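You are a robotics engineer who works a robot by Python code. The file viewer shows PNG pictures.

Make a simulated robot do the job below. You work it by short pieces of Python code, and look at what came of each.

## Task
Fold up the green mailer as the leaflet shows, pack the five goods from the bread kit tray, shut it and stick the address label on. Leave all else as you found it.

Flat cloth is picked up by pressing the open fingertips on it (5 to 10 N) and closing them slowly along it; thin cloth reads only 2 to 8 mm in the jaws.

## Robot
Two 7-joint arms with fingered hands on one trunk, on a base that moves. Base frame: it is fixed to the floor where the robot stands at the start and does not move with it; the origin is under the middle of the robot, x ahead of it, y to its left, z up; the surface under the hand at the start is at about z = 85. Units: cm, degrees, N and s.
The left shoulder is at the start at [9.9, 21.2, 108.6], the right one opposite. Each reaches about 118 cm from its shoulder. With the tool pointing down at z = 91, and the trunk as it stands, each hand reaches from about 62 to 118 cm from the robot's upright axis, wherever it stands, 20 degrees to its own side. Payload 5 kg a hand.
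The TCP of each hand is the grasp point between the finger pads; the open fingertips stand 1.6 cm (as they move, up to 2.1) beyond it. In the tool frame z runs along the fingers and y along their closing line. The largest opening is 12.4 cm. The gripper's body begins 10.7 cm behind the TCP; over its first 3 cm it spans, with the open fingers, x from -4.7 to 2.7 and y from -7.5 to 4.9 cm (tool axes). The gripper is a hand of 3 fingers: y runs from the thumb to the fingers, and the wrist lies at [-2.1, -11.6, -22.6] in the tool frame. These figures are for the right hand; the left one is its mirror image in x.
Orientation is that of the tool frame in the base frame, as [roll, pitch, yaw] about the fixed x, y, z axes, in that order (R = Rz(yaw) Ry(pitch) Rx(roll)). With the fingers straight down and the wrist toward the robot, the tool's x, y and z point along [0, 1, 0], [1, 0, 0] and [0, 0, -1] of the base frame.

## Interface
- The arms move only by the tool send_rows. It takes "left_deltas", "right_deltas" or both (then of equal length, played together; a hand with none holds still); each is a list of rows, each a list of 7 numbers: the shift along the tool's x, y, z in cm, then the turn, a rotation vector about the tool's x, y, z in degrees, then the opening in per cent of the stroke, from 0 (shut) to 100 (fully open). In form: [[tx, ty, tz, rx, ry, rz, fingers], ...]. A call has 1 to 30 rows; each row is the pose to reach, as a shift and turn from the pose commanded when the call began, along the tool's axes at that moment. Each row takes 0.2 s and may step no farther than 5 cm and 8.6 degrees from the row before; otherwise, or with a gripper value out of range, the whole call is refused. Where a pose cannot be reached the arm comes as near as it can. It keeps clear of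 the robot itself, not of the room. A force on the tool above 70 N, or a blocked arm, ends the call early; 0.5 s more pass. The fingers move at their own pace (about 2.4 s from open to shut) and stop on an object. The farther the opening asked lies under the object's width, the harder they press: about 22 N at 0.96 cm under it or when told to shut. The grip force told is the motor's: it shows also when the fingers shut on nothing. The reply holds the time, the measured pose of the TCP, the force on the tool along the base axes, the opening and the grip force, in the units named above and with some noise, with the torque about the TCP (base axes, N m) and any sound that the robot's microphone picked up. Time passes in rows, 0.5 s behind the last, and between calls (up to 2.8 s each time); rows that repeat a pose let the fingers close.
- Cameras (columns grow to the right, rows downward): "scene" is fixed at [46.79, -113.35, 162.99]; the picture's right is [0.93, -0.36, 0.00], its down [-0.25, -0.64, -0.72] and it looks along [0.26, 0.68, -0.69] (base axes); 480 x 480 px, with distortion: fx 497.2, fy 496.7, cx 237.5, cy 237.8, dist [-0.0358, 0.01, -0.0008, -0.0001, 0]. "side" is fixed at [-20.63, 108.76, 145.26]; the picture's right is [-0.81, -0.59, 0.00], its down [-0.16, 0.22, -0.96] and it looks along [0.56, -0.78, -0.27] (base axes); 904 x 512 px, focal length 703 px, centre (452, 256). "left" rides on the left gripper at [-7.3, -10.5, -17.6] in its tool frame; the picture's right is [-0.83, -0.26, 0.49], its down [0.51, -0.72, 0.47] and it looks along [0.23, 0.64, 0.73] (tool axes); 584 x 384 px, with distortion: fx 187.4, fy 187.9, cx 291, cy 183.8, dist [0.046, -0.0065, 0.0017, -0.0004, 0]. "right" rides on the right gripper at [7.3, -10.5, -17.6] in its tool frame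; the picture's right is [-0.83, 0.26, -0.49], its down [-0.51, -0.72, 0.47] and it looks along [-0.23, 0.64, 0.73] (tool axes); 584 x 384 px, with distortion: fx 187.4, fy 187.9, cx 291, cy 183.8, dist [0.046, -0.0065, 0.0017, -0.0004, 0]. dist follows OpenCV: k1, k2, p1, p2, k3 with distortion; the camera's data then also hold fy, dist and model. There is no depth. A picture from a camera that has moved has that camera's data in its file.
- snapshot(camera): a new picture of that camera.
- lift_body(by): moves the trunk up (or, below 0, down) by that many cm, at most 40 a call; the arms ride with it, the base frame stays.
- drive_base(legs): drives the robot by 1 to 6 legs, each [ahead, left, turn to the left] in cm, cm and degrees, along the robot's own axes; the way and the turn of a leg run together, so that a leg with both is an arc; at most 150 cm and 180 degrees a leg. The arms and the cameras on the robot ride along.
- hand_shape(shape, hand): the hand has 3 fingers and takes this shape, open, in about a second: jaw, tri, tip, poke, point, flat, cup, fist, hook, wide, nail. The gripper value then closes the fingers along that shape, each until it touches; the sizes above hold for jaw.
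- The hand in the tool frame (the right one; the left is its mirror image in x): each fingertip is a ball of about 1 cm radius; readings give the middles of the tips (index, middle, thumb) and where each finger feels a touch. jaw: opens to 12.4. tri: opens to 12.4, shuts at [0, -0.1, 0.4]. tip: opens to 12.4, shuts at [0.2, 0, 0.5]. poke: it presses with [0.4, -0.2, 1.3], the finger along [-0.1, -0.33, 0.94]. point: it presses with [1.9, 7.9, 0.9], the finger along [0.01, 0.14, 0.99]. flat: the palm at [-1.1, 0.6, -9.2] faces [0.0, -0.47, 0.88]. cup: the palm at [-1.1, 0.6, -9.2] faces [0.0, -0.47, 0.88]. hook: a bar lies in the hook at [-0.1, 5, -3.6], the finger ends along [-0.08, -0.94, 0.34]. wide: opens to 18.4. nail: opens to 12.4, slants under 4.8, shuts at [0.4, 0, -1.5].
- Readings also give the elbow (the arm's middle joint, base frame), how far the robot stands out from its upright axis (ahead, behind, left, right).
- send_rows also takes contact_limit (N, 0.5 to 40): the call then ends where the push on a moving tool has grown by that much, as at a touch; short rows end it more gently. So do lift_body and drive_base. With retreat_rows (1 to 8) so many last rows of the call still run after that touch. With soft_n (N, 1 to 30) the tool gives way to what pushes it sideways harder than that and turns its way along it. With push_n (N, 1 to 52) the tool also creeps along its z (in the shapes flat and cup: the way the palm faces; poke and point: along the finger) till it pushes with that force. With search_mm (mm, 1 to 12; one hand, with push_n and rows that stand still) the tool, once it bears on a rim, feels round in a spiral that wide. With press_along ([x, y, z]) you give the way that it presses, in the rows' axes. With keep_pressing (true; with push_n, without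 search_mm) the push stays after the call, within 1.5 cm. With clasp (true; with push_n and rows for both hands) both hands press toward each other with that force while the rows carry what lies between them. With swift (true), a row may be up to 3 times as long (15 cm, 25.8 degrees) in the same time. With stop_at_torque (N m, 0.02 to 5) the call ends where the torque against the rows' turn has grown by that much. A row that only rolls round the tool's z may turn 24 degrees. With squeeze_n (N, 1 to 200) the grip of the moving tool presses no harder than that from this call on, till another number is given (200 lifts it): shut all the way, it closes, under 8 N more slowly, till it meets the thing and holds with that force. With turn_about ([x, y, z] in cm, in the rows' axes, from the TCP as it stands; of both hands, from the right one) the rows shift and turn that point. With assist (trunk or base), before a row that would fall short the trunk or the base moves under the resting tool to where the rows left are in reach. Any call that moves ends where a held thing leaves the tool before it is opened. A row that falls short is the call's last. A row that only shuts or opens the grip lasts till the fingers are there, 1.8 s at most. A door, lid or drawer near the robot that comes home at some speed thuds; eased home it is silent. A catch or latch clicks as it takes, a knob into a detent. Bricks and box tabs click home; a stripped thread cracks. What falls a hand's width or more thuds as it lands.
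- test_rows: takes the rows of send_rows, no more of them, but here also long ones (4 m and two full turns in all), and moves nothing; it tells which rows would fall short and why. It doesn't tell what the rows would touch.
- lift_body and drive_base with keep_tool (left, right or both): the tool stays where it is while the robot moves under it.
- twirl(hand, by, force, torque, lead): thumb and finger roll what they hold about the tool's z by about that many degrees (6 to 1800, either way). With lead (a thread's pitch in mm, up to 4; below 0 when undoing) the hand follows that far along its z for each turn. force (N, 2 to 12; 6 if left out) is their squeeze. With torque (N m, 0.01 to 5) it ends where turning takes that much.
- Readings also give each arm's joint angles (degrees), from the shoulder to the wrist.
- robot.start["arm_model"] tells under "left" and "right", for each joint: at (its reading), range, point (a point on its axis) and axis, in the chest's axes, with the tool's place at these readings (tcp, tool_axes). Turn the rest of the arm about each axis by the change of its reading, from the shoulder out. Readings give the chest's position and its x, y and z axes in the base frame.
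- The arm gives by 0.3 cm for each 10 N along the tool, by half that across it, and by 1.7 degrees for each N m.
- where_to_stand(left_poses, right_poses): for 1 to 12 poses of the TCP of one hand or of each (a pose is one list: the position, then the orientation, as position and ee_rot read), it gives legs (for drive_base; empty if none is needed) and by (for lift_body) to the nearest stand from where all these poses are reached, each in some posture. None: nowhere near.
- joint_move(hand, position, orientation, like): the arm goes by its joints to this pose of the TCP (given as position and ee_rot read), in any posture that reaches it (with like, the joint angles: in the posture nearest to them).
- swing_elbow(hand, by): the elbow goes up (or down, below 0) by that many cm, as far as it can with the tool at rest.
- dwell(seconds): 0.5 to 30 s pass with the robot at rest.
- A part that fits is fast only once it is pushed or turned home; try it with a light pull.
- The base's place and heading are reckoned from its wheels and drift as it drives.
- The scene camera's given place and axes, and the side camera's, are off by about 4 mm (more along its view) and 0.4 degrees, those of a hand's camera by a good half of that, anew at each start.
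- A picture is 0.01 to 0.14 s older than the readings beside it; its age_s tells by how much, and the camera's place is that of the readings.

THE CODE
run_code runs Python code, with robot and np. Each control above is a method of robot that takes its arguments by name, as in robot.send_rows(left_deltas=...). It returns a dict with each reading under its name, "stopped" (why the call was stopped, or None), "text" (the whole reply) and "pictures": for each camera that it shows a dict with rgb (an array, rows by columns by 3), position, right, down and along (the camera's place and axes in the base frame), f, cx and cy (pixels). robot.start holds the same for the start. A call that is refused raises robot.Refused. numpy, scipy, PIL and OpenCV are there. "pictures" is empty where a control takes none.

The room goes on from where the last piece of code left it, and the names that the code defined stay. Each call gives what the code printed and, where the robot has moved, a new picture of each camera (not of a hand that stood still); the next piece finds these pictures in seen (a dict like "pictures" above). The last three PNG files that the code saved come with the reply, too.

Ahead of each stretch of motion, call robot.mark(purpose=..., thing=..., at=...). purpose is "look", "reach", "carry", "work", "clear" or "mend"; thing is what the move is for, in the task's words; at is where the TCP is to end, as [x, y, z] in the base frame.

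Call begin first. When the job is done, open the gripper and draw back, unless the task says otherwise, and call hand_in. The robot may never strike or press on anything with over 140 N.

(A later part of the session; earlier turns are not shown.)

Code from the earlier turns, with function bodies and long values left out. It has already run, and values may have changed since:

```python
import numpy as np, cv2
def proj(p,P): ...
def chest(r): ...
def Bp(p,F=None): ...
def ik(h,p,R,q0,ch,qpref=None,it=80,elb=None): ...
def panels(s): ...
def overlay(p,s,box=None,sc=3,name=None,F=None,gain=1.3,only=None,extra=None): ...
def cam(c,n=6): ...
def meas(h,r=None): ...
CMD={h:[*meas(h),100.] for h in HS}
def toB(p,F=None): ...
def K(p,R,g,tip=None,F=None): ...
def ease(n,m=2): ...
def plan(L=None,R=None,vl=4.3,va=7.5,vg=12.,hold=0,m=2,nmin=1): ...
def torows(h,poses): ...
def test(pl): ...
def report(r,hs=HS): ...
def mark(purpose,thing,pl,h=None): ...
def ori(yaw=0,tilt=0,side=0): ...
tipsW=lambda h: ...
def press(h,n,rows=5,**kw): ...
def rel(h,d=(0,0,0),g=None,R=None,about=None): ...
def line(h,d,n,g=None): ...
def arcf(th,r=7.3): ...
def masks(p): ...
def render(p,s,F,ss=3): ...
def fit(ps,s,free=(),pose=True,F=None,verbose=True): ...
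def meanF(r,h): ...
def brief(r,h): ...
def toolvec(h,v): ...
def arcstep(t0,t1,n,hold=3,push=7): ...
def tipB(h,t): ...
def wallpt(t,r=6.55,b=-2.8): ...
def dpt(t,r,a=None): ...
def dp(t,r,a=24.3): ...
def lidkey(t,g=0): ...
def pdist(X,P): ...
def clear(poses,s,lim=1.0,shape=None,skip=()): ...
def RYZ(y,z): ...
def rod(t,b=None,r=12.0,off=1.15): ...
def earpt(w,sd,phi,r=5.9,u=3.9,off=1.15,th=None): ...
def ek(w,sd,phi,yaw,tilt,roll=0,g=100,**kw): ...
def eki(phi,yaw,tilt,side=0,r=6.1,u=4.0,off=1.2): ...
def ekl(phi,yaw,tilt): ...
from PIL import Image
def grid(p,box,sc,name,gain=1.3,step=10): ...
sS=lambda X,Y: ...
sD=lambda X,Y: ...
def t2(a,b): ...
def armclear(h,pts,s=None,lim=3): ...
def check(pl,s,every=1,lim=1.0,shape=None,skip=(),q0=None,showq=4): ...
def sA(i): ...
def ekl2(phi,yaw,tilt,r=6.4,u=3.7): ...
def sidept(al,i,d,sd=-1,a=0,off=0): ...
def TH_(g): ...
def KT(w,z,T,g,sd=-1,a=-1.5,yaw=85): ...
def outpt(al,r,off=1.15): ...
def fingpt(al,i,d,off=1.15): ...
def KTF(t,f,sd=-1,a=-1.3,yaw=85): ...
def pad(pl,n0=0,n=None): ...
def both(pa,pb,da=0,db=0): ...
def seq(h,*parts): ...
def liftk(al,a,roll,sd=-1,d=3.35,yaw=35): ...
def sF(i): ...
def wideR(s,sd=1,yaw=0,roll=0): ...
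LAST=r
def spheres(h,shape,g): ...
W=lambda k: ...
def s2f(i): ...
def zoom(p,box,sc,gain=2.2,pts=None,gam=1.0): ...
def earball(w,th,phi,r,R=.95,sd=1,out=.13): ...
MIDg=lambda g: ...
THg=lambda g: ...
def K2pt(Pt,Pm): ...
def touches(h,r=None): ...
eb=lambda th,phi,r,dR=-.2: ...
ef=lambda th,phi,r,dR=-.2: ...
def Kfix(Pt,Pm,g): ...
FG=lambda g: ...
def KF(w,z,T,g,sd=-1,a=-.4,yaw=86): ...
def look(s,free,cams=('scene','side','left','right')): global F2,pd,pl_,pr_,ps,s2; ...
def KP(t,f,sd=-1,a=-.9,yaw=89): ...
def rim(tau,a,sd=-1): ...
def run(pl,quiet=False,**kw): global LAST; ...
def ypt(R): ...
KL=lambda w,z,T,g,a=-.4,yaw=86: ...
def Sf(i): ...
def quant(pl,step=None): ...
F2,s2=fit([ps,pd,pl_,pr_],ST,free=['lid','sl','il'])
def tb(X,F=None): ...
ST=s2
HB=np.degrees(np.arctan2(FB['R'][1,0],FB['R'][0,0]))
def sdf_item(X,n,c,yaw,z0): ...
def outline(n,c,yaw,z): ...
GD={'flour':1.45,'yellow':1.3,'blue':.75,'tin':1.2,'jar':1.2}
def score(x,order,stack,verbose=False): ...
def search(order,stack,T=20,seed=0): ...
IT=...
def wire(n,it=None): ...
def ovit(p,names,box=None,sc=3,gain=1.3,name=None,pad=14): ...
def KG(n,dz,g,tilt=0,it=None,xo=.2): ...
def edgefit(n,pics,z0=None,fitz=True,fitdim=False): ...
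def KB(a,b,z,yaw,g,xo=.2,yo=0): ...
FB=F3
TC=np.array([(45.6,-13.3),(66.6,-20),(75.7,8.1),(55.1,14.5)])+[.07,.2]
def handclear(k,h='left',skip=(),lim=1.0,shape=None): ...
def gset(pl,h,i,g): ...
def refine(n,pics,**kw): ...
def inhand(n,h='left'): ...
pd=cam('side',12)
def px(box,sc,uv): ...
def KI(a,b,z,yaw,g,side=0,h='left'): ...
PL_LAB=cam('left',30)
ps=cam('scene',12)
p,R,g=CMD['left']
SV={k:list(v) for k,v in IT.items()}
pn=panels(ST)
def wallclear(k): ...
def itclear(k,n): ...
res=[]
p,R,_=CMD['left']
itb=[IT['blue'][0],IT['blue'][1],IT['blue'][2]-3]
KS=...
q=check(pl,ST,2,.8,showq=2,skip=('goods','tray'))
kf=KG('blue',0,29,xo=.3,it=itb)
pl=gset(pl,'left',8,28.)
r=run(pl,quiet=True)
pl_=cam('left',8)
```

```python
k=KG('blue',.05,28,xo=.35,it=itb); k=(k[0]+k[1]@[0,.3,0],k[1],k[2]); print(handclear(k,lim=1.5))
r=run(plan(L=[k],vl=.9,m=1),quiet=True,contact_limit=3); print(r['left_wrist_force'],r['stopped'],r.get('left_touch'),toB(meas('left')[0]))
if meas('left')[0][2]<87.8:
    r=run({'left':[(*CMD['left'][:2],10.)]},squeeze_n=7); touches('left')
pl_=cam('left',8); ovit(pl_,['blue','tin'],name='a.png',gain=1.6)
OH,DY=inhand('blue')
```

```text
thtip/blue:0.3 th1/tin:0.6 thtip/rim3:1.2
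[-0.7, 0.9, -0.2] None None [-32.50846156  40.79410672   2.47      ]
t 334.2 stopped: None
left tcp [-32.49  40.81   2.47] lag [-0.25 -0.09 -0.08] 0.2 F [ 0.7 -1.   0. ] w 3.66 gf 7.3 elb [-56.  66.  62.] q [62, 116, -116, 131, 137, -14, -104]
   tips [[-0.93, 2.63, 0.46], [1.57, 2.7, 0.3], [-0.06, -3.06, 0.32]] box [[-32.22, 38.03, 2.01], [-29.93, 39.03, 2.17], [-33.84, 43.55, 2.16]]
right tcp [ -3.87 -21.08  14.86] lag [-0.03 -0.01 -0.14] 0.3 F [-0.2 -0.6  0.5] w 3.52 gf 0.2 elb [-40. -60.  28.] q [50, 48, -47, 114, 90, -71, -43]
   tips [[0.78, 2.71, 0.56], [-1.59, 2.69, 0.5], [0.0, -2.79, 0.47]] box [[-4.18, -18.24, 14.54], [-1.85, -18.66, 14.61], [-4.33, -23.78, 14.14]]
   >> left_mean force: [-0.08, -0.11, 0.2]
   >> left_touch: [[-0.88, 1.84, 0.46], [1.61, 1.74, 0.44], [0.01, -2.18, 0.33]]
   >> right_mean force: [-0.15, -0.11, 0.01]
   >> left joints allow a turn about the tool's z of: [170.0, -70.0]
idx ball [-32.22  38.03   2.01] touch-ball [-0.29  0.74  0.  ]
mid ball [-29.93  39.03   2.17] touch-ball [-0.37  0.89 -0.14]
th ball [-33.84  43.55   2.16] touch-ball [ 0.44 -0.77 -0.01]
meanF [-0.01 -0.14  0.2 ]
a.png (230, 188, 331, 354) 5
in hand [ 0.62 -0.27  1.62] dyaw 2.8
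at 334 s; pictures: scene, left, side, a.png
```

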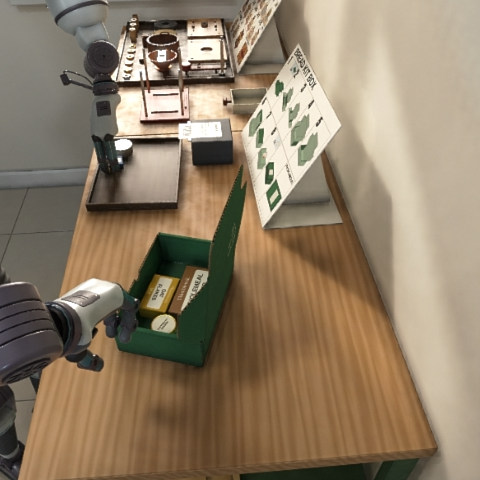

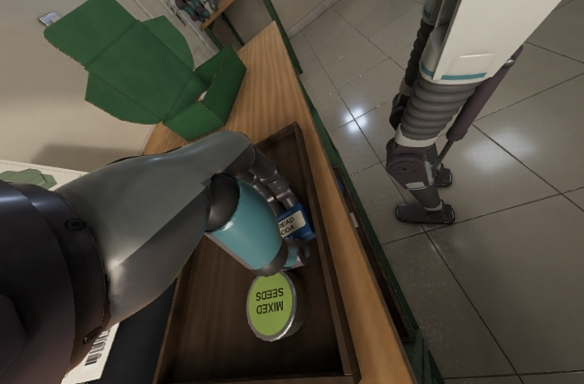

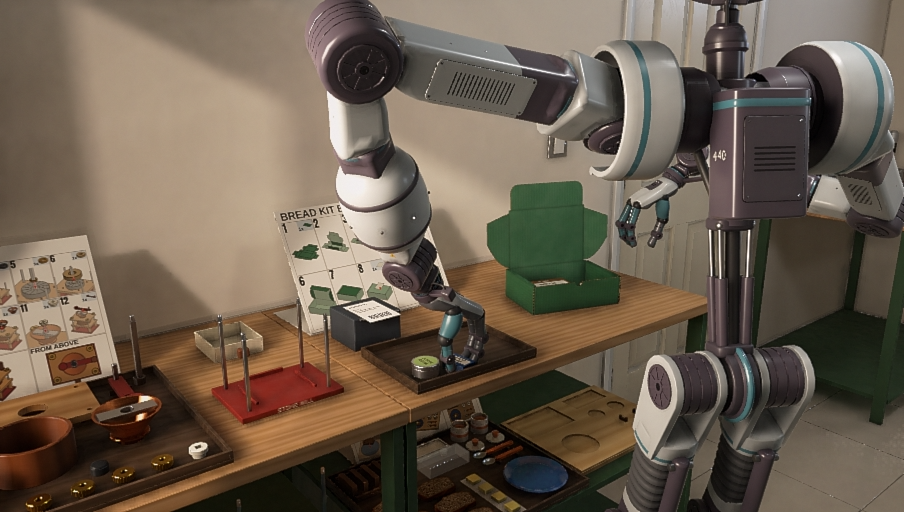

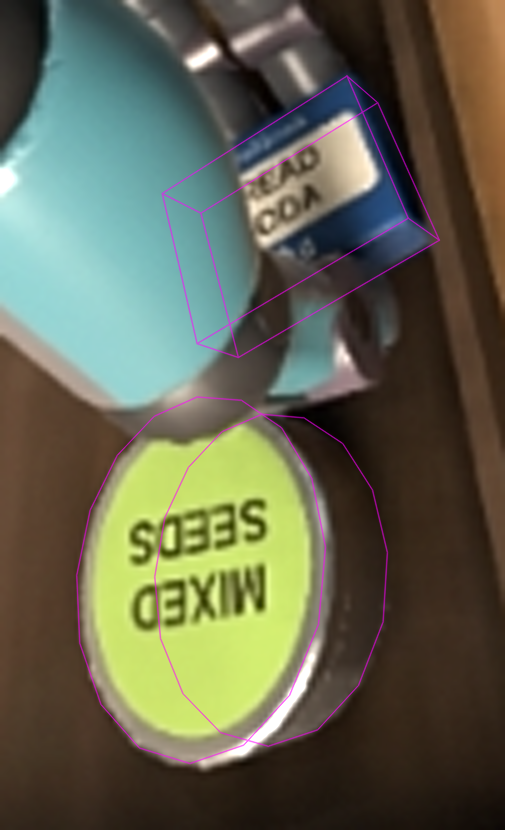

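```python
OH=np.array([.6,-.2,1.62]); DY=2; g0=CMD['left'][2]; p,R,_=CMD['left']
KS=[(p+[0,0,4],R,g0),KI(-29.5,37.5,9.5,-68,g0),KI(-16,20,11.5,-85,g0),KI(-5.4,2.6,11,-90,g0),KI(-4.0,.3,8,-90,g0),KI(-4.0,.3,6,-90,g0)]
pl=plan(L=KS,vl=3.9,va=7,m=3)
q=check(pl,ST,3,.8,showq=3,skip=('goods','tray'))
kf=KI(-4.0,.3,4.6,-90,28); print(handclear(kf,skip=('blue',),lim=1.0)); check({'left':[kf]},ST,1,1.2,q0=q)
print([toB(k[0]+k[1]@OH).round(1).tolist() for k in pl['left'][-8:]])
```

```text
0  l[-32.2  40.9   3.5] g10  q[60, 117, -114, 132, 137, -15, -103] elb[-56.  66.  63.] | 
3  l[-29.9  37.    9.5] g10  q[48, 119, -97, 139, 132, -17, -93] elb[-53.  65.  67.] | 
6  l[-22.9  27.9  11.1] g10  q[22, 109, -60, 141, 110, -17, -63] elb[-41.  65.  65.] | 
9  l[-15.8  18.6  11.5] g10  q[18, 88, -37, 137, 90, -40, -39] elb[-36.  66.  49.] | 
12  l[-9.7  8.7 11.3] g10  q[30, 63, -38, 130, 80, -63, -31] elb[-30.  58.  31.] | 
15  l[-4.7  0.3  8.9] g10  q[38, 49, -44, 121, 74, -70, -30] elb[-24.  50.  24.] | 
17  l[-4.6  0.1  6. ] g10  q[36, 48, -45, 119, 72, -68, -32] elb[-25.  49.  23.] | 
idxtip/yellow:0.2
0  l[-4.6  0.1  4.6] g28  q[36, 48, -45, 118, 72, -67, -33] elb[-25.  49.  23.] | l.idx2/f:1.0
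[[-13.1, 15.6, 9.9], [-11.1, 12.2, 9.8], [-9.1, 8.9, 9.7], [-7.2, 5.5, 9.6], [-5.2, 2.2, 9.3], [-4.1, 0.5, 7.3], [-4.0, 0.3, 5.4], [-4.0, 0.3, 4.4]]
at 334 s; pictures: none, as the robot has not moved
```

```python
mark('carry','bread soda box into the mailer',{'left':[kf]}); r=run(pl,quiet=True); print(r['left_wrist_force'],r['stopped'],r['left_width'])
if not r['stopped'] and np.linalg.norm(r['left_wrist_force'])<3:
    r=run(plan(L=[KI(-4.0,.3,4.25,-90,g0)],vl=.5,m=1),contact_limit=2.5); touches('left')
pl_=cam('left',8); p,R=meas('left'); IT['blue']=[(p+R@OH)[:2],p[2]-1.62,HB-90]; ovit(pl_,['blue','yellow','flour','jar'],name='a.png',gain=2)
```

```text
[-0.2, 0.5, -0.3] None 3.49
t 339.9 stopped: stopped in row 5 (left hand): the force on the tool changed by as much as was asked; the commanded pose now lies on the row's line, as far along as the tool got
left tcp [-4.7   0.26  4.86] lag [0. 0. 0.] 0.0 F [-0.1 -0.2  0.9] w 3.42 gf 6.9 elb [-25.  50.  24.] q [37, 49, -48, 118, 73, -65, -32]
   tips [[-0.77, 2.59, 0.53], [1.59, 2.61, 0.55], [-0.11, -3.05, 0.42]] box [[-5.57, -2.31, 4.34], [-3.21, -2.41, 4.31], [-4.71, 3.31, 4.43]]
right tcp [ -3.96 -21.04  14.94] lag [-0.12  0.03 -0.06] 0.3 F [-0.8 -0.8  0.8] w 3.52 gf 0.0 elb [-40. -60.  28.] q [49, 48, -47, 114, 90, -71, -43]
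   tips [[0.78, 2.71, 0.56], [-1.59, 2.69, 0.5], [0.0, -2.79, 0.47]] box [[-4.27, -18.2, 14.62], [-1.94, -18.62, 14.69], [-4.41, -23.74, 14.22]]
   >> left_touch: [[-0.81, 1.98, 0.41], [1.54, 1.77, 0.49], [-0.05, -2.11, 0.39]]
   >> left joints allow a turn about the tool's z of: [180.0, -140.0]
   >> stopped in row 5 (left hand): the force on the tool changed by as much as was asked; the commanded pose now lies on the row's line, as far along as the tool got
idx ball [-5.57 -2.31  4.34] touch-ball [-0.02  0.61  0.12]
mid ball [-3.21 -2.41  4.31] touch-ball [-0.02  0.84  0.06]
th ball [-4.71  3.31  4.43] touch-ball [ 0.03 -0.94  0.03]
meanF None
a.png (203, 169, 351, 367) 4
at 340 s; pictures: scene, left, side, a.png
```

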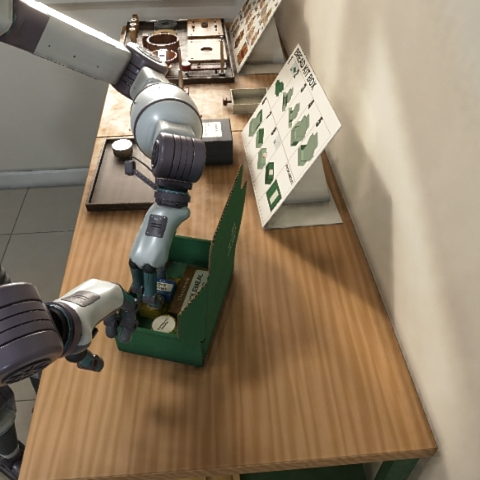

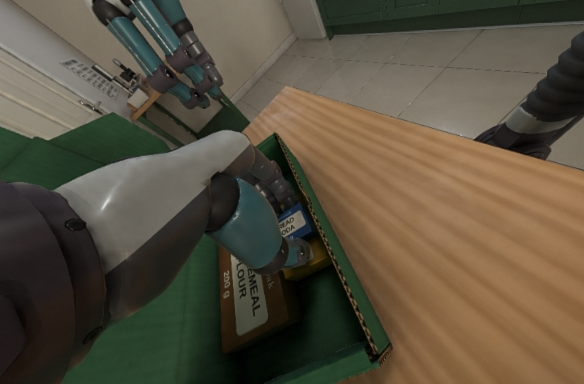

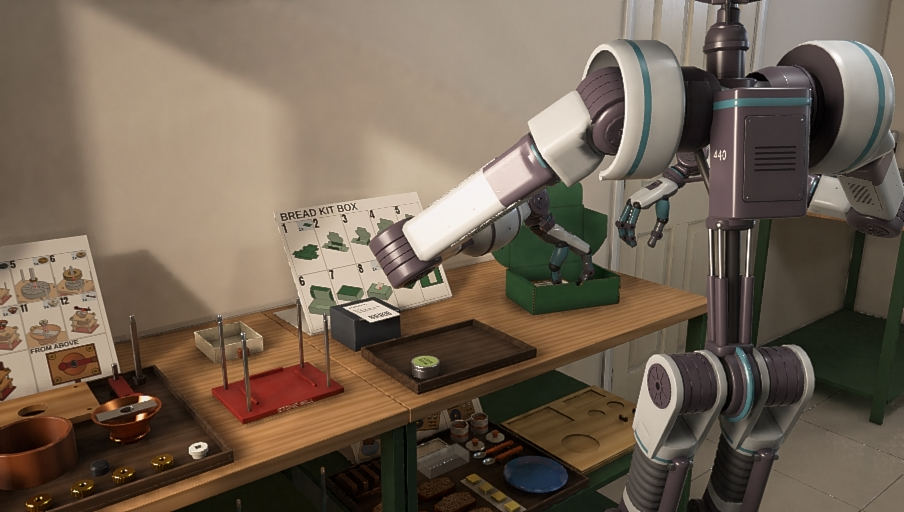

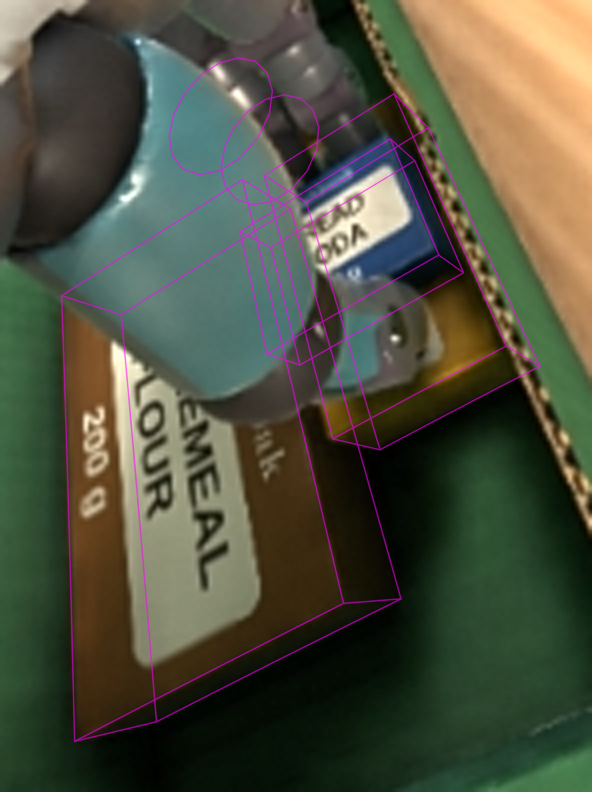

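```python
p,R,g=CMD['left']; mark('clear','bread soda box',{'left':[(p,R,g)]})
r=run({'left':[(p+[0,0,.05],R,30.)]},quiet=True); print(r['left_width'],r['left_fingertips'],r.get('left_touch'),r['left_wrist_force'])
IT['blue'][1]=88.15
for y in (-125,-110,-95,-80,-65):
    IT['tin'][2]=HB+y; k=KG('tin',0,37,xo=.3); print(y,handclear(k,lim=1.6), handclear((k[0]+k[1]@[0,.2,0],k[1],k[2]),lim=1.6))
```

```text
5.42 [[-0.84, 3.64, 0.55], [1.6, 3.71, 0.53], [0.02, -3.8, 0.42]] None [0.2, 0.4, 0.3]
-125 thtip/tin:0.6 thtip/rim2:0.7 idxtip/rim3:-0.1 thtip/tin:0.4 thtip/rim2:0.9 idxtip/rim3:-0.2
-110 thtip/tin:0.6 thtip/rim2:0.0 idxtip/rim3:0.6 thtip/tin:0.4 thtip/rim2:0.2 idxtip/rim3:0.5
-95 thtip/tin:0.6 thtip/rim2:-0.4 idxtip/rim3:1.4 thtip/tin:0.4 thtip/rim2:-0.3 idxtip/rim3:1.4
-80 thtip/tin:0.6 thtip/rim2:-0.6 thtip/tin:0.4 thtip/rim2:-0.4
-65 thtip/tin:0.6 thtip/rim2:-0.5 thtip/tin:0.4 thtip/rim2:-0.3
at 341 s; pictures: scene, left, side
```

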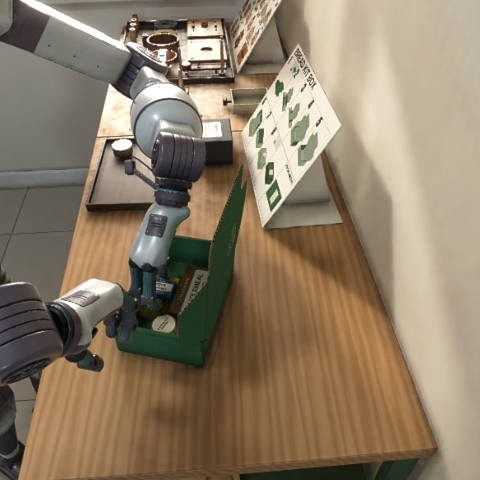

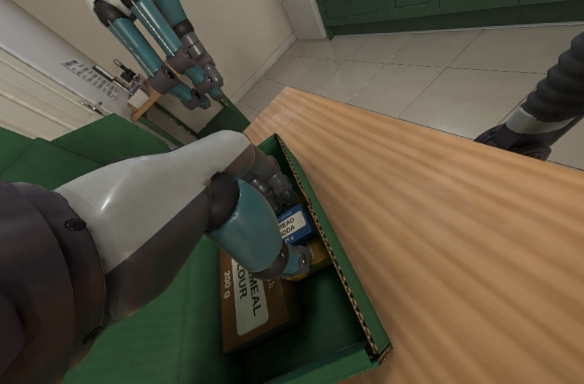

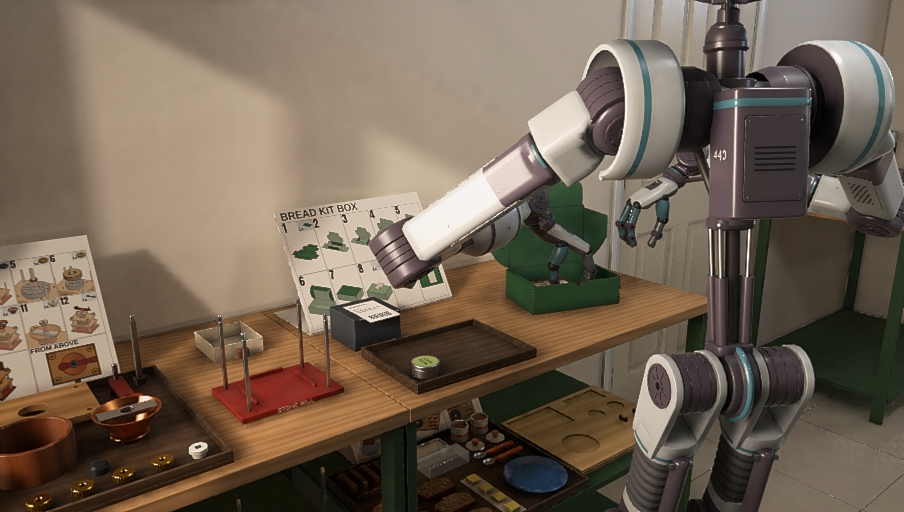

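```python
c=IT['tin'][0]; box=(340,150,500,290); sc=7; im=zoom(PL_LAB,box,sc,2.4)
for hd in (72.3,162.3):
    d=np.array([np.cos(np.radians(hd)),np.sin(np.radians(hd))]); e=np.array([-d[1],d[0]])
    for k,col in ((4.5,(255,0,255)),(5,(0,255,255)),(5.5,(255,255,0)),(6,(0,255,0)),(6.5,(255,0,0))):
        for s_ in (-4,-2,0,2,4):
            uv=(proj(PL_LAB,np.r_[c+d*k+e*s_,87.2])-box[:2]+.5)*sc-.5; cv2.circle(im,tuple(np.round(uv).astype(int)),3,col,-1)
Image.fromarray(im).save('a.png')
```

```text
at 341 s; pictures: a.png
```

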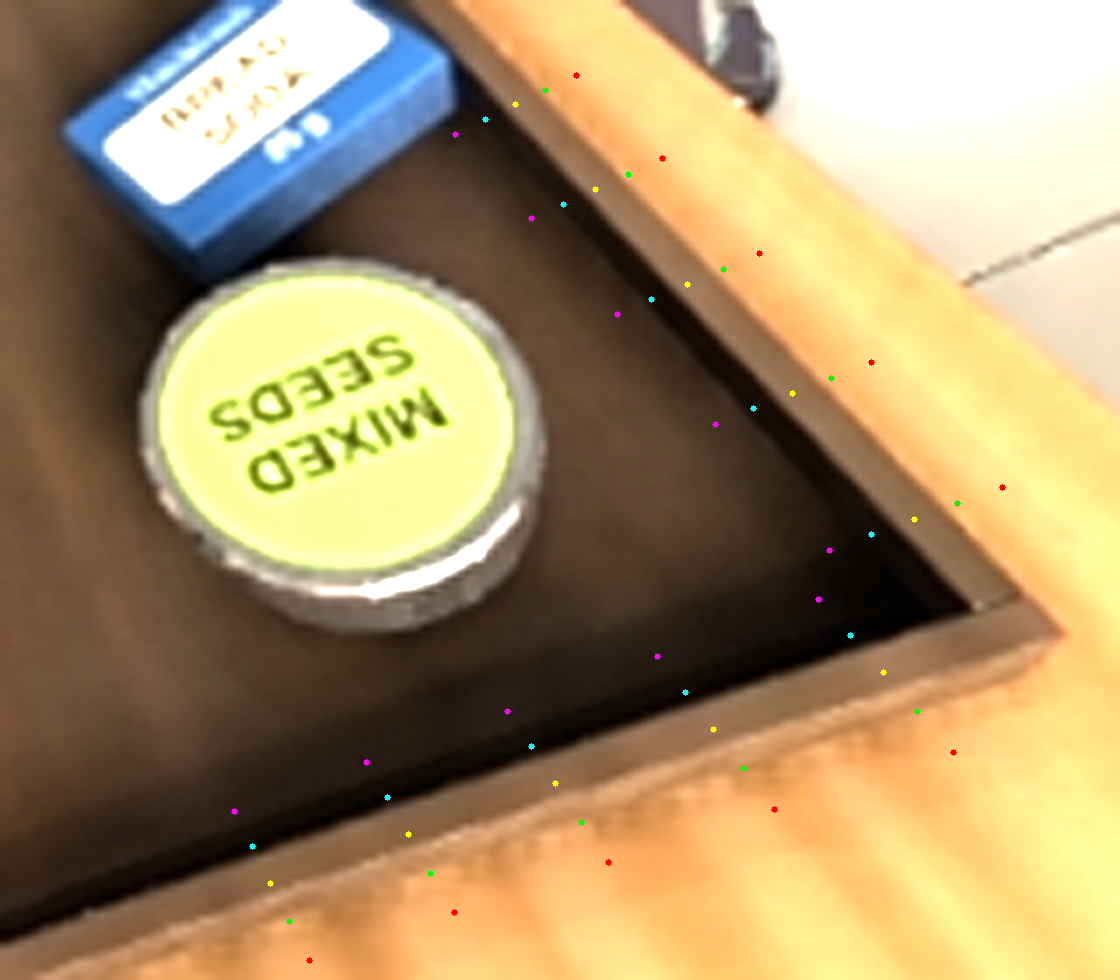

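```python
d=np.array([np.cos(np.radians(72.3)),np.sin(np.radians(72.3))]); c=IT['tin'][0]
sh=5.7-((TC[2]+TC[3])/2-c)@d; print(sh); TC[2]+=d*sh; TC[3]+=d*sh
GD['tin']=.78; IT['tin'][2]=HB-107
kf=KG('tin',0,36.5,xo=.3); kf=(kf[0]+kf[1]@[0,.1,0],kf[1],kf[2]); print(handclear(kf,lim=1.6))
p,R,_=CMD['left']; up_=lambda k,dz:(k[0]+[0,0,dz],k[1],k[2])
KS=[(p+[0,0,3.5],R,30),K((-5.5,3,11),ori(-93,0),30),K((-16,23,12),ori(-100,0),36.5),up_(kf,8),up_(kf,3.2)]
pl=plan(L=KS,vl=4,va=7.8,vg=100,m=3); pl=gset(pl,'left',3,36.5)
q=check(pl,ST,3,.8,showq=3,skip=('goods','tray')); print([handclear(k,lim=.4) for k in pl['left']])
t=robot.test_rows(left_deltas=torows('left',pl['left']+[kf]))['text']; print(t)
if t.startswith('every row'):
    mark('reach','mixed seeds tin',{'left':[kf]}); r=run(pl,quiet=True); report(r,('left',))
    pl_=cam('left',8); ovit(pl_,['tin'],name='a.png',gain=1.8,pad=40)
```

```text
0.35075686764598935
thtip/tin:0.5 thtip/rim2:0.4 idxtip/rim3:0.7
0  l[-4.7  0.3  5.9] g30  q[38, 49, -47, 119, 73, -66, -31] elb[-24.  50.  24.] | 
3  l[-6.2  4.9 11.2] g36  q[38, 56, -43, 125, 80, -67, -32] elb[-26.  54.  29.] | 
6  l[-11.4  15.1  11.9] g36  q[27, 74, -38, 130, 92, -58, -46] elb[-33.  63.  39.] | 
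9  l[-17.2  25.   12. ] g36  q[16, 97, -39, 133, 112, -41, -71] elb[-37.  66.  56.] | 
12  l[-23.3  34.7  11.9] g36  q[21, 112, -58, 133, 134, -36, -104] elb[-42.  64.  67.] | 
15  l[-29.6  44.2  11.6] g36  q[29, 119, -76, 128, 143, -42, -127] elb[-47.  63.  71.] | 
18  l[-32.2  48.1   7.1] g36  q[30, 116, -83, 123, 143, -41, -135] elb[-46.  64.  69.] | 
19  l[-32.2  48.1   6.2] g36  q[30, 115, -84, 123, 143, -41, -136] elb[-46.  65.  68.] | 
['', '', '', '', '', '', '', '', '', '', '', '', '', '', '', '', '', '', '', '']
every row is in reach
left fingertips at the last pose, as now bent (base frame): [[54.9, 6.4, 87.3], [56.4, 4.5, 87.3], [61.2, 10.6, 87.4]]
t 345.8 stopped: None
left tcp [-32.55  47.9    5.85] lag [-0.35 -0.22 -0.32] 0.4 F [-0.2  0.5  1.2] w 6.5 gf 0.0 elb [-47.  65.  68.] q [33, 115, -86, 123, 142, -40, -134]
   tips [[-0.8, 4.28, 0.56], [1.62, 4.28, 0.56], [0.03, -4.36, 0.37]] box [[-34.53, 44.03, 5.29], [-32.21, 43.34, 5.3], [-31.28, 52.07, 5.48]]
   >> left joints allow a turn about the tool's z of: [130.0, -120.0]
a.png (238, 174, 366, 303) 7
at 346 s; pictures: scene, left, side, a.png
```

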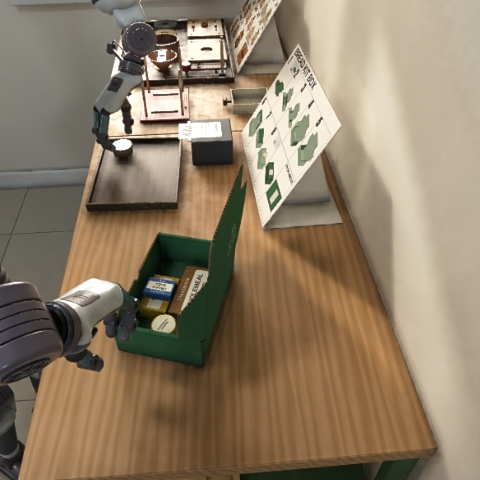

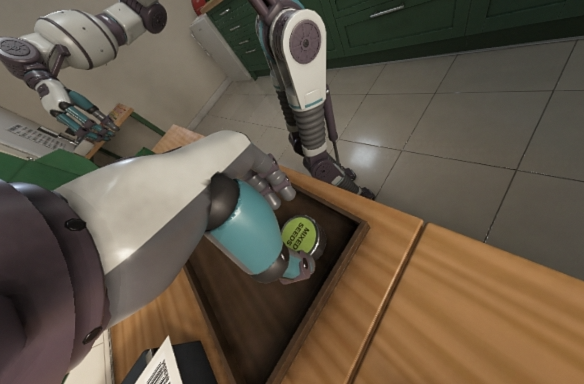

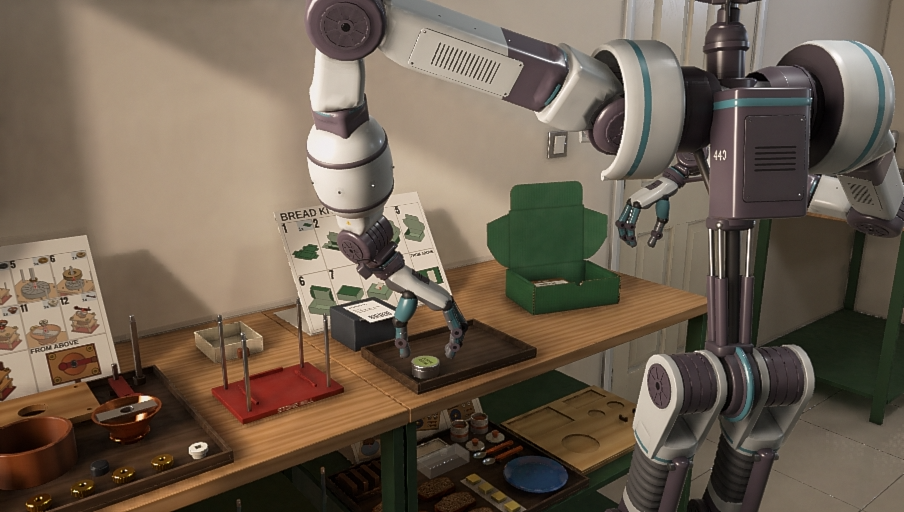

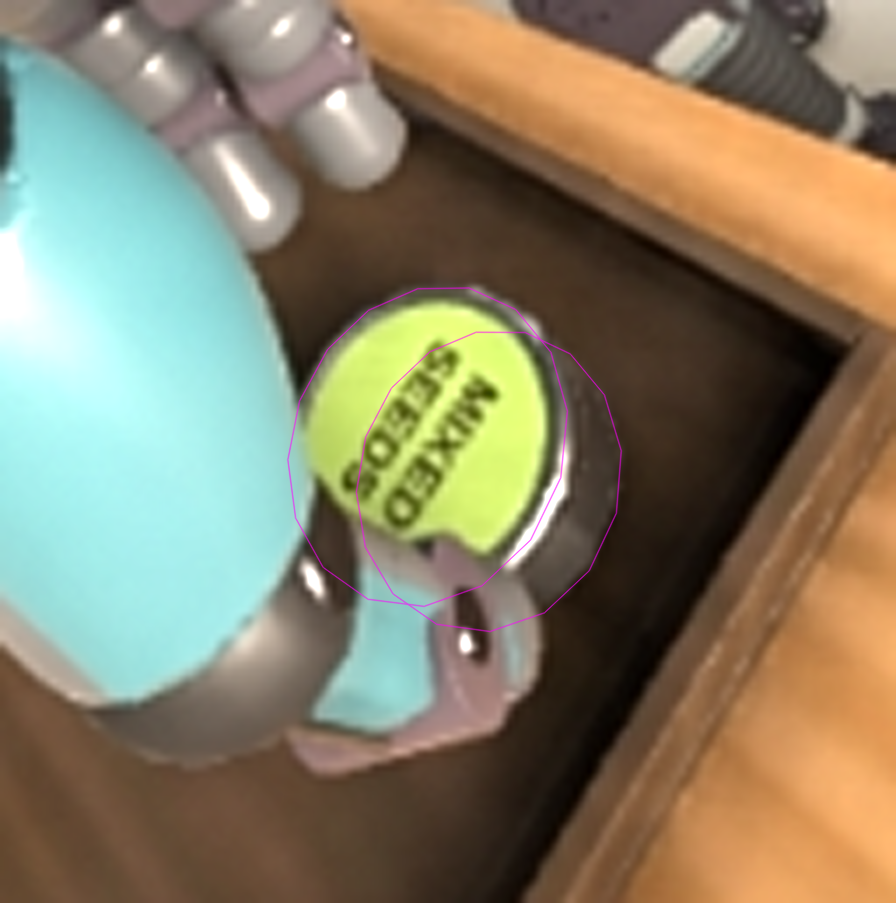

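```python
k=(kf[0]+FB['R']@[.25,.22,.1],kf[1],kf[2])
r=run(plan(L=[k],vl=.9,m=1),quiet=True,contact_limit=3); print(r['left_wrist_force'],r['stopped'],r.get('left_touch'),toB(meas('left')[0]),toB(kf[0]))
if meas('left')[0][2]<88.25:
    r=run({'left':[(*CMD['left'][:2],16.)]},squeeze_n=9); touches('left')
pl_=cam('left',8); ovit(pl_,['tin'],name='a.png',gain=1.8,pad=40)
OH,DY=inhand('tin')
```

```text
[0.6, -0.4, -0.5] None None [-32.29198261  48.02391563   2.89      ] [-32.19723827  48.11880034   2.97      ]
t 348.6 stopped: None
left tcp [-32.29  48.05   2.92] lag [-0.34 -0.29 -0.15] 0.4 F [ 0.8  0.5 -0.3] w 4.91 gf 8.7 elb [-45.  66.  65.] q [32, 111, -87, 120, 141, -39, -134]
   tips [[-0.98, 3.39, 0.55], [1.6, 3.47, 0.52], [0.08, -3.4, 0.29]] box [[-34.19, 45.08, 2.36], [-31.74, 44.27, 2.4], [-31.24, 51.29, 2.64]]
right tcp [ -3.95 -21.03  14.95] lag [-0.11  0.04 -0.05] 0.3 F [ 0.8 -0.7  0.8] w 3.52 gf 0.1 elb [-40. -60.  28.] q [49, 48, -47, 114, 90, -71, -43]
   tips [[0.78, 2.71, 0.56], [-1.59, 2.69, 0.5], [0.0, -2.79, 0.47]] box [[-4.26, -18.19, 14.63], [-1.93, -18.61, 14.7], [-4.41, -23.73, 14.23]]
   >> left_mean force: [0.27, -0.2, 0.26]
   >> left_touch: [[-0.62, 2.78, 0.35], [1.26, 2.67, 0.29], [-0.15, -2.62, 0.27]]
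   >> right_mean force: [0.01, -0.05, -0.09]
   >> left joints allow a turn about the tool's z of: [140.0, -140.0]
idx ball [-34.19  45.08   2.36] touch-ball [0.52 0.48 0.2 ]
mid ball [-31.74  44.27   2.4 ] touch-ball [-0.1   0.86  0.23]
th ball [-31.24  51.29   2.64] touch-ball [-0.44 -0.68  0.02]
meanF [ 0.34 -0.02  0.26]
a.png (224, 162, 356, 295) 7
in hand [ 0.36 -0.18  2.07] dyaw -0.3
at 349 s; pictures: scene, left, side, a.png
```

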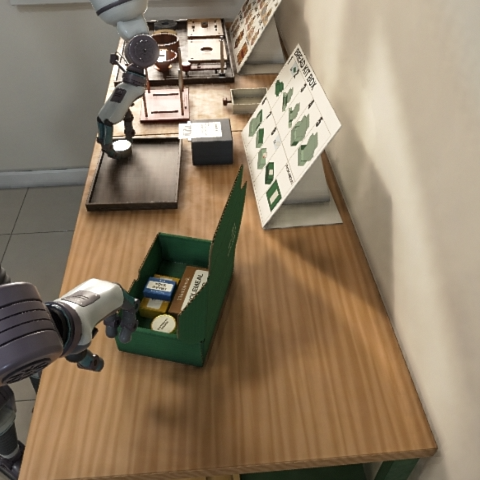

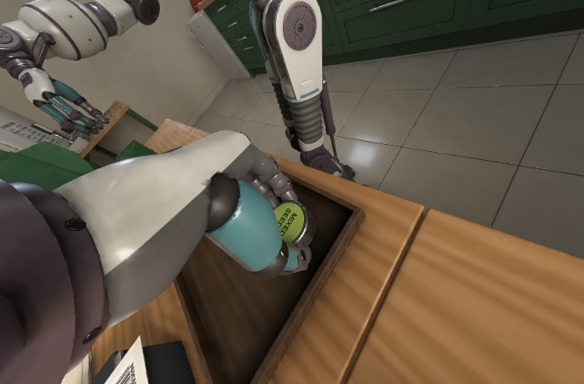

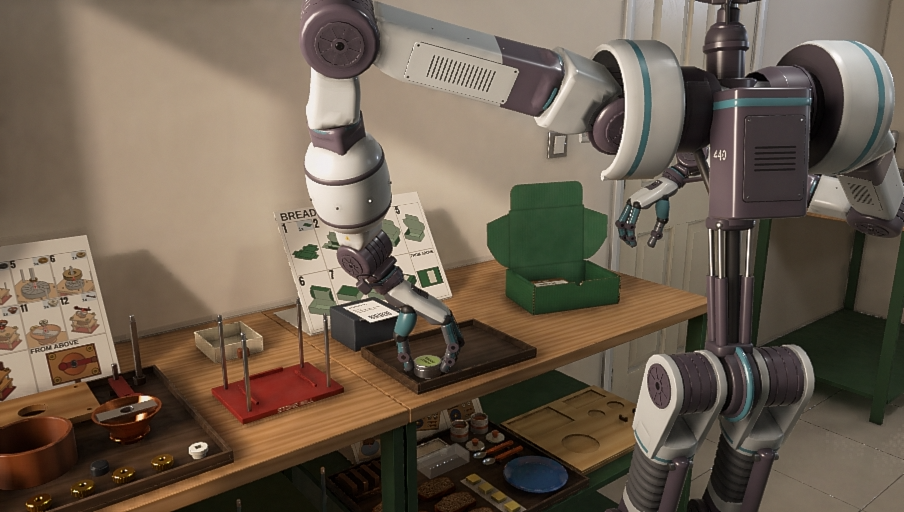

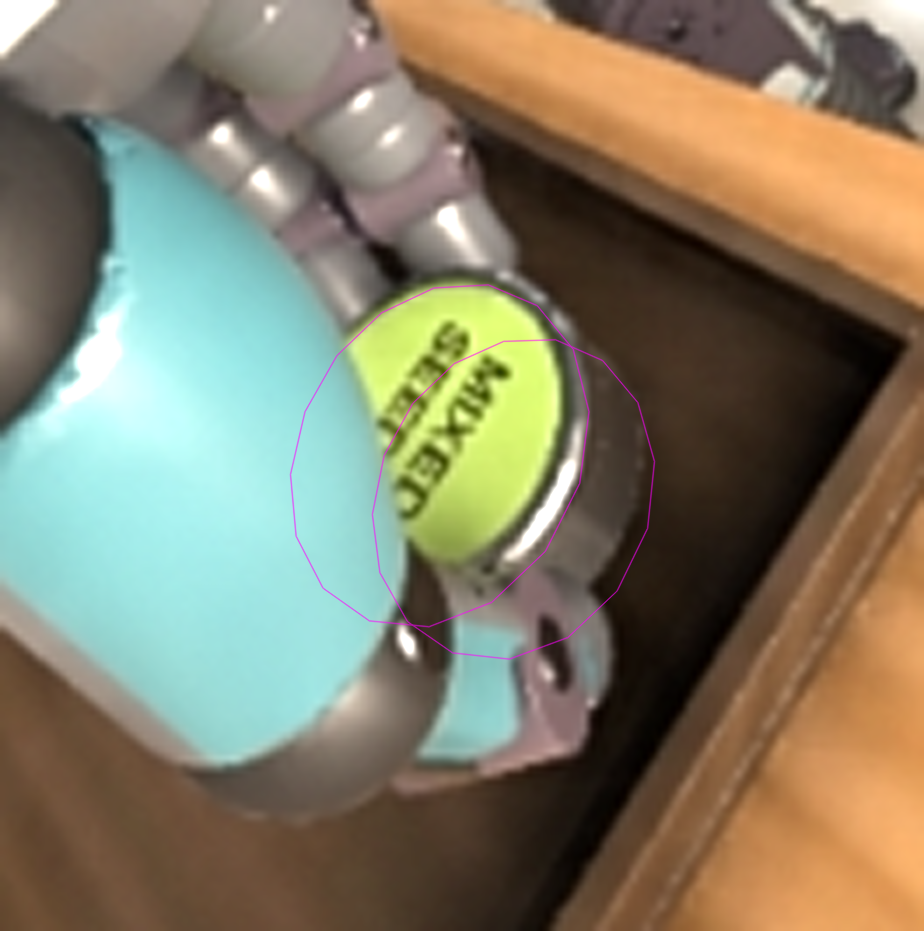

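```python
OH=np.array([.25,.15,2.07]); DY=0; g0=CMD['left'][2]; p,R,_=CMD['left']
KS=[(p+[0,0,4],R,g0),KI(-29.5,44,10,-106,g0),KI(-14,23,12,-97,g0),KI(.8,4.5,11.6,-85,g0),KI(2.7,1.8,8.6,-82,g0),KI(2.7,1.8,6.7,-82,g0)]
pl=plan(L=KS,vl=3.9,va=7,m=3)
q=check(pl,ST,3,.8,showq=3,skip=('goods','tray'))
kf=KI(2.7,1.8,5.4,-82,37); print(handclear(kf,skip=('tin',),lim=1.0)); check({'left':[kf]},ST,1,1.2,q0=q)
print([toB(k[0]+k[1]@OH).round(1).tolist() for k in pl['left'][-9:]])
```

```text
0  l[-31.9  48.3   4. ] g16  q[33, 112, -86, 121, 141, -40, -134] elb[-46.  65.  66.] | 
3  l[-30.   44.7   9.9] g16  q[32, 117, -79, 127, 140, -42, -126] elb[-47.  64.  70.] | 
6  l[-23.8  35.6  11.3] g16  q[26, 111, -63, 132, 132, -37, -104] elb[-43.  65.  66.] | 
9  l[-17.1  26.9  11.9] g16  q[19, 100, -44, 132, 116, -39, -74] elb[-38.  66.  58.] | 
12  l[-10.3  18.2  12. ] g16  q[23, 78, -34, 129, 96, -55, -48] elb[-34.  64.  42.] | 
15  l[-3.3  9.6 11.8] g16  q[35, 60, -38, 122, 83, -66, -34] elb[-28.  57.  30.] | 
18  l[2.3 2.1 9.4] g16  q[40, 49, -42, 115, 73, -68, -26] elb[-23.  49.  25.] | 
20  l[2.4 1.9 6.7] g16 l.arm0/tuck:2.3 q[39, 48, -43, 113, 71, -66, -27] elb[-23.  49.  24.] | 
idxtip/flour:0.7
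0  l[2.4 1.9 5.4] g37 l.arm0/lid:2.9 l.arm0/tuck:2.1 q[38, 48, -44, 112, 71, -65, -28] elb[-24.  49.  24.] | 
[[-10.0, 18.0, 9.9], [-7.7, 15.2, 9.9], [-5.4, 12.3, 9.8], [-3.0, 9.4, 9.8], [-0.8, 6.6, 9.6], [1.4, 3.7, 9.2], [2.6, 2.0, 7.3], [2.7, 1.8, 5.6], [2.7, 1.8, 4.6]]
at 349 s; pictures: none, as the robot has not moved
```

```python
mark('carry','mixed seeds tin into the mailer',{'left':[kf]}); r=run(pl,quiet=True); print(r['left_wrist_force'],r['stopped'],r['left_width'])
if not r['stopped'] and np.linalg.norm(r['left_wrist_force'])<3:
    r=run(plan(L=[KI(2.7,1.8,5.0,-82,g0)],vl=.5,m=1),contact_limit=2.5); touches('left')
p,R=meas('left'); IT['tin']=[(p+R@OH)[:2],p[2]-2.07,HB-82]; print(IT['tin'])
if r['stopped'] and p[2]<91:
    p,R,g=CMD['left']; mark('clear','mixed seeds tin',{'left':[(p,R,g)]})
    r=run({'left':[(p+[0,0,.05],R,38.)]},quiet=True); print(r['left_width'],r.get('left_touch'),r['left_wrist_force'])
pl_=cam('left',8);  ovit(pl_,['blue','yellow','flour','jar','tin'],name='a.png',gain=2)
```

```text
[-0.4, 0.5, -0.4] None 4.87
t 355.0 stopped: stopped in row 5 (left hand): the force on the tool changed by as much as was asked; the commanded pose now lies on the row's line, as far along as the tool got
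left tcp [2.49 1.77 5.54] lag [0. 0. 0.] 0.0 F [-0.4  0.  -0.7] w 4.78 gf 9.7 elb [-24.  49.  24.] q [39, 48, -44, 112, 71, -64, -28]
   tips [[-0.9, 3.26, 0.5], [1.58, 3.3, 0.48], [-0.04, -3.29, 0.35]] box [[2.06, -1.59, 5.04], [4.52, -1.28, 5.07], [1.99, 5.02, 5.18]]
right tcp [ -3.95 -21.05  14.94] lag [-0.11  0.02 -0.06] 0.3 F [-0.7 -0.4  0.5] w 3.52 gf 0.0 elb [-40. -60.  28.] q [49, 48, -47, 113, 90, -71, -43]
   tips [[0.78, 2.71, 0.56], [-1.59, 2.69, 0.5], [0.0, -2.79, 0.47]] box [[-4.26, -18.21, 14.62], [-1.93, -18.63, 14.69], [-4.41, -23.75, 14.22]]
   >> left_touch: [[-0.6, 2.56, 0.41], [1.27, 2.57, 0.41], [-0.1, -2.61, 0.1]]
   >> left joints allow a turn about the tool's z of: [170.0, -160.0]
   >> stopped in row 5 (left hand): the force on the tool changed by as much as was asked; the commanded pose now lies on the row's line, as far along as the tool got
idx ball [ 2.06 -1.59  5.04] touch-ball [0.2  0.74 0.09]
mid ball [ 4.52 -1.28  5.07] touch-ball [-0.41  0.68  0.07]
th ball [1.99 5.02 5.18] touch-ball [ 0.04 -0.68  0.25]
meanF None
[array([ 62.02646895, -49.85909575]), np.float64(88.47000000000001), np.float64(-115.28025200961278)]
6.8 None [-0.4, 0.2, 0.4]
a.png (248, 134, 406, 312) 5
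at 357 s; pictures: scene, left, side, a.png
```

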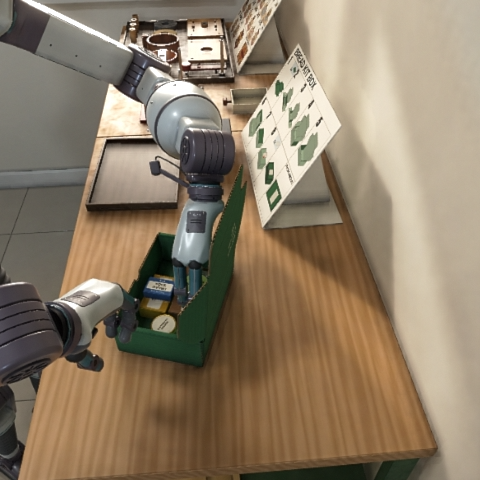

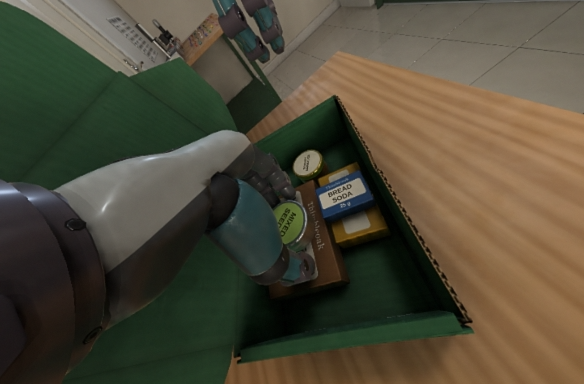

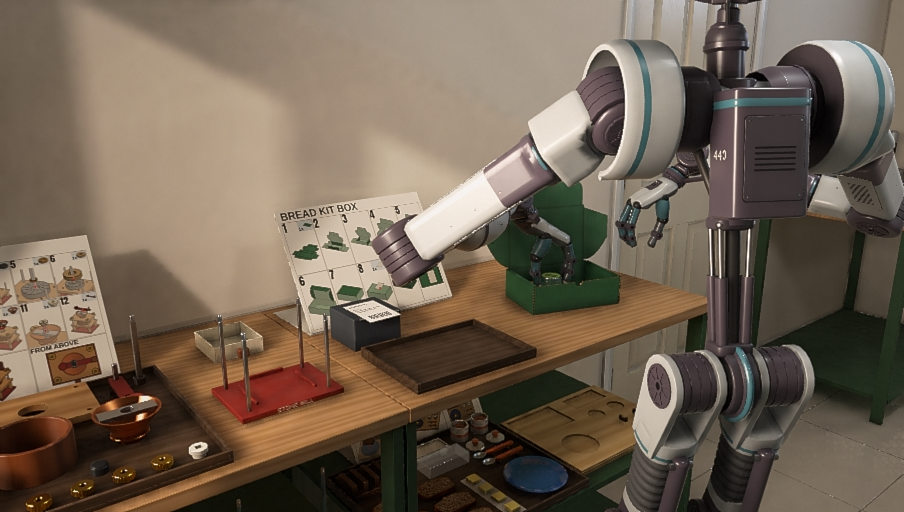

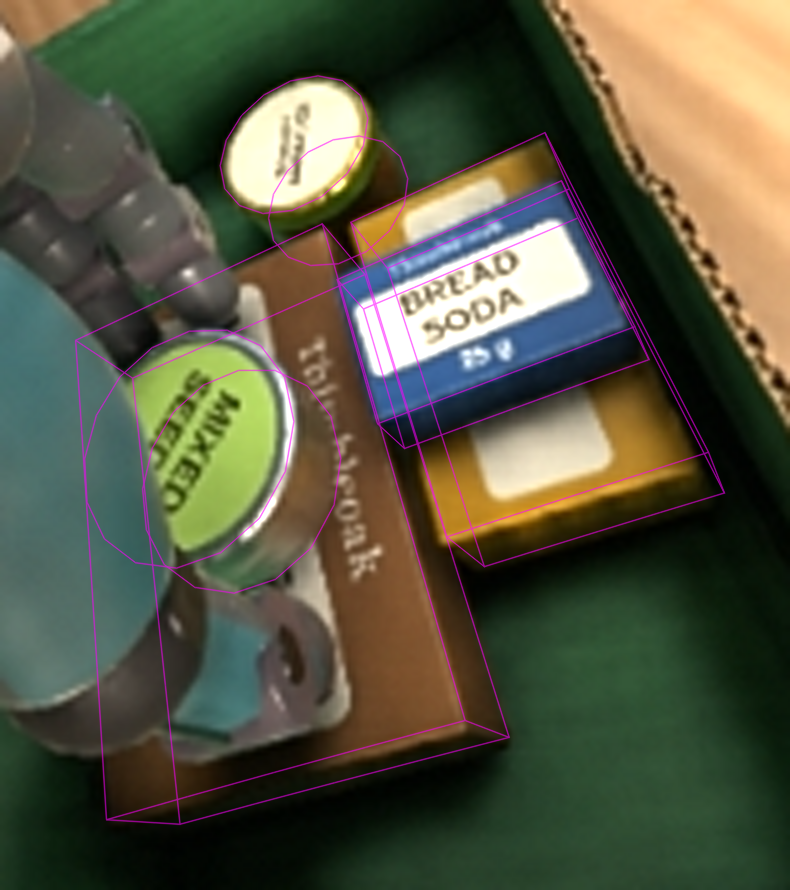

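```python
ST.update(lid=-4.2,dr=25.5,dl=-2,tuck=-6.5)
look(ST,['lid','dr','dl','tuck'],cams=('scene','side','right')); 
overlay(pd,s2,(470,165,640,325),6,'a.png',F=F2,gain=1.8)
overlay(ps,s2,(100,150,280,380),4,'b.png',F=F2)
HG=np.array([7.9,0,7.4])
def lidax(th): t=np.radians(th); return np.array([-np.sin(t),0,np.cos(t)]),np.array([-np.cos(t),0,-np.sin(t)])
def KD(sd,th,ph,g,U=11.3,D=3.9,sig=20,off=0,lagph=0):
    u,n=lidax(th); bb=np.array([0,sd,0.]); f=np.radians(ph); e=bb*np.cos(f)+n*np.sin(f); o=-n*np.cos(f)+bb*np.sin(f)
    P=HG+bb*11.15+U*u+D*e+off*o
    f=np.radians(ph+lagph); e=bb*np.cos(f)+n*np.sin(f); o=-n*np.cos(f)+bb*np.sin(f)
    s=np.radians(sig); z=-(u*np.cos(s)+e*np.sin(s)); y=-o; R=np.c_[np.cross(y,z),y,z]
    return K(P,R,g,tip=(.2*sd,0,.4))
ch=chest(LAST)
for sig in (10,20,30):
  for h,sd in (('left',1),('right',-1)):
    q=np.array(LAST[h+'_joint angles']); out=[]
    L=[(-4,ph) for ph in range(99,(-3 if sd>0 else 24),-15)]+[(-4,-2 if sd>0 else 25)]
    for th,ph in L:
        k=KD(sd,th,ph,0,sig=sig); q,ep,er,pts=ik(h,k[0],k[1],q,ch,it=60)
    print(sig,h,'start',round(ep,1),round(er),q.round(0).astype(int).tolist(),toB(pts[3]).round(0))
    for th,ph in L[::-1]+[(t,99) for t in (10,25,40,52)]:
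        k=KD(sd,th,ph,0,sig=sig); q,ep,er,pts=ik(h,k[0],k[1],q,ch,it=60)
        if (th,ph) in ((-4,99),(25,99),(52,99)): print('     ',th,ph,round(ep,1),round(er),q.round(0).astype(int).tolist(),toB(pts[3]).round(0))
```

```text
shift [ 0.13 -0.28] turn -0.19 {'lid': np.float64(-4.6), 'dr': np.float64(11.0), 'dl': np.float64(-1.6), 'tuck': np.float64(-5.5)} cost 1886
10 left start 0.0 0 [74, 48, -66, 87, 111, -115, -129] [-11.  46.  39.]
      -4 99 0.0 0 [66, 68, -64, 120, 86, -56, -26] [-22.  58.  42.]
      25 99 0.0 0 [50, 76, -66, 139, 31, -39, -2] [-30.  62.  42.]
      52 99 0.0 0 [23, 73, -63, 139, -38, -40, 26] [-35.  62.  36.]
10 right start 0.0 0 [72, 22, -60, 78, 104, -111, -109] [-19. -45.  33.]
      -4 99 0.0 0 [63, 34, -57, 107, 79, -74, -32] [-27. -52.  30.]
      25 99 0.0 0 [49, 44, -58, 129, 46, -54, -30] [-38. -57.  26.]
      52 99 0.0 0 [25, 46, -55, 132, 5, -31, -30] [-51. -56.  19.]
20 left start 0.0 0 [66, 48, -55, 86, 112, -115, -134] [-13.  47.  36.]
      -4 99 0.0 0 [54, 67, -53, 125, 72, -56, -23] [-25.  59.  39.]
      25 99 0.0 0 [32, 74, -52, 141, 14, -41, 1] [-32.  62.  38.]
      52 99 0.0 0 [4, 66, -47, 137, -53, -39, 23] [-40.  61.  30.]
20 right start 0.0 0 [70, 26, -58, 82, 107, -105, -114] [-21. -47.  33.]
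      -4 99 0.0 0 [62, 36, -58, 114, 70, -69, -32] [-29. -54.  30.]
      25 99 0.0 0 [45, 45, -60, 132, 32, -49, -29] [-40. -58.  24.]
      52 99 0.0 0 [18, 44, -51, 130, -12, -24, -27] [-55. -54.  17.]
30 left start 0.0 0 [59, 48, -45, 86, 113, -115, -139] [-15.  47.  33.]
      -4 99 0.0 0 [41, 66, -41, 130, 59, -56, -23] [-27.  59.  35.]
      25 99 0.0 0 [13, 68, -37, 142, 0, -42, -4] [-36.  61.  33.]
      52 99 0.0 0 [-17, 48, -23, 133, -65, -23, 14] [-53.  56.  21.]
30 right start 0.0 0 [68, 29, -57, 84, 110, -99, -121] [-23. -50.  32.]
      -4 99 0.0 0 [61, 38, -60, 119, 60, -63, -31] [-30. -55.  29.]
      25 99 0.0 0 [40, 46, -60, 133, 17, -45, -27] [-43. -57.  23.]
      52 99 0.0 0 [9, 39, -45, 127, -29, -15, -24] [-59. -50.  14.]
at 357 s; pictures: a.png, b.png
```

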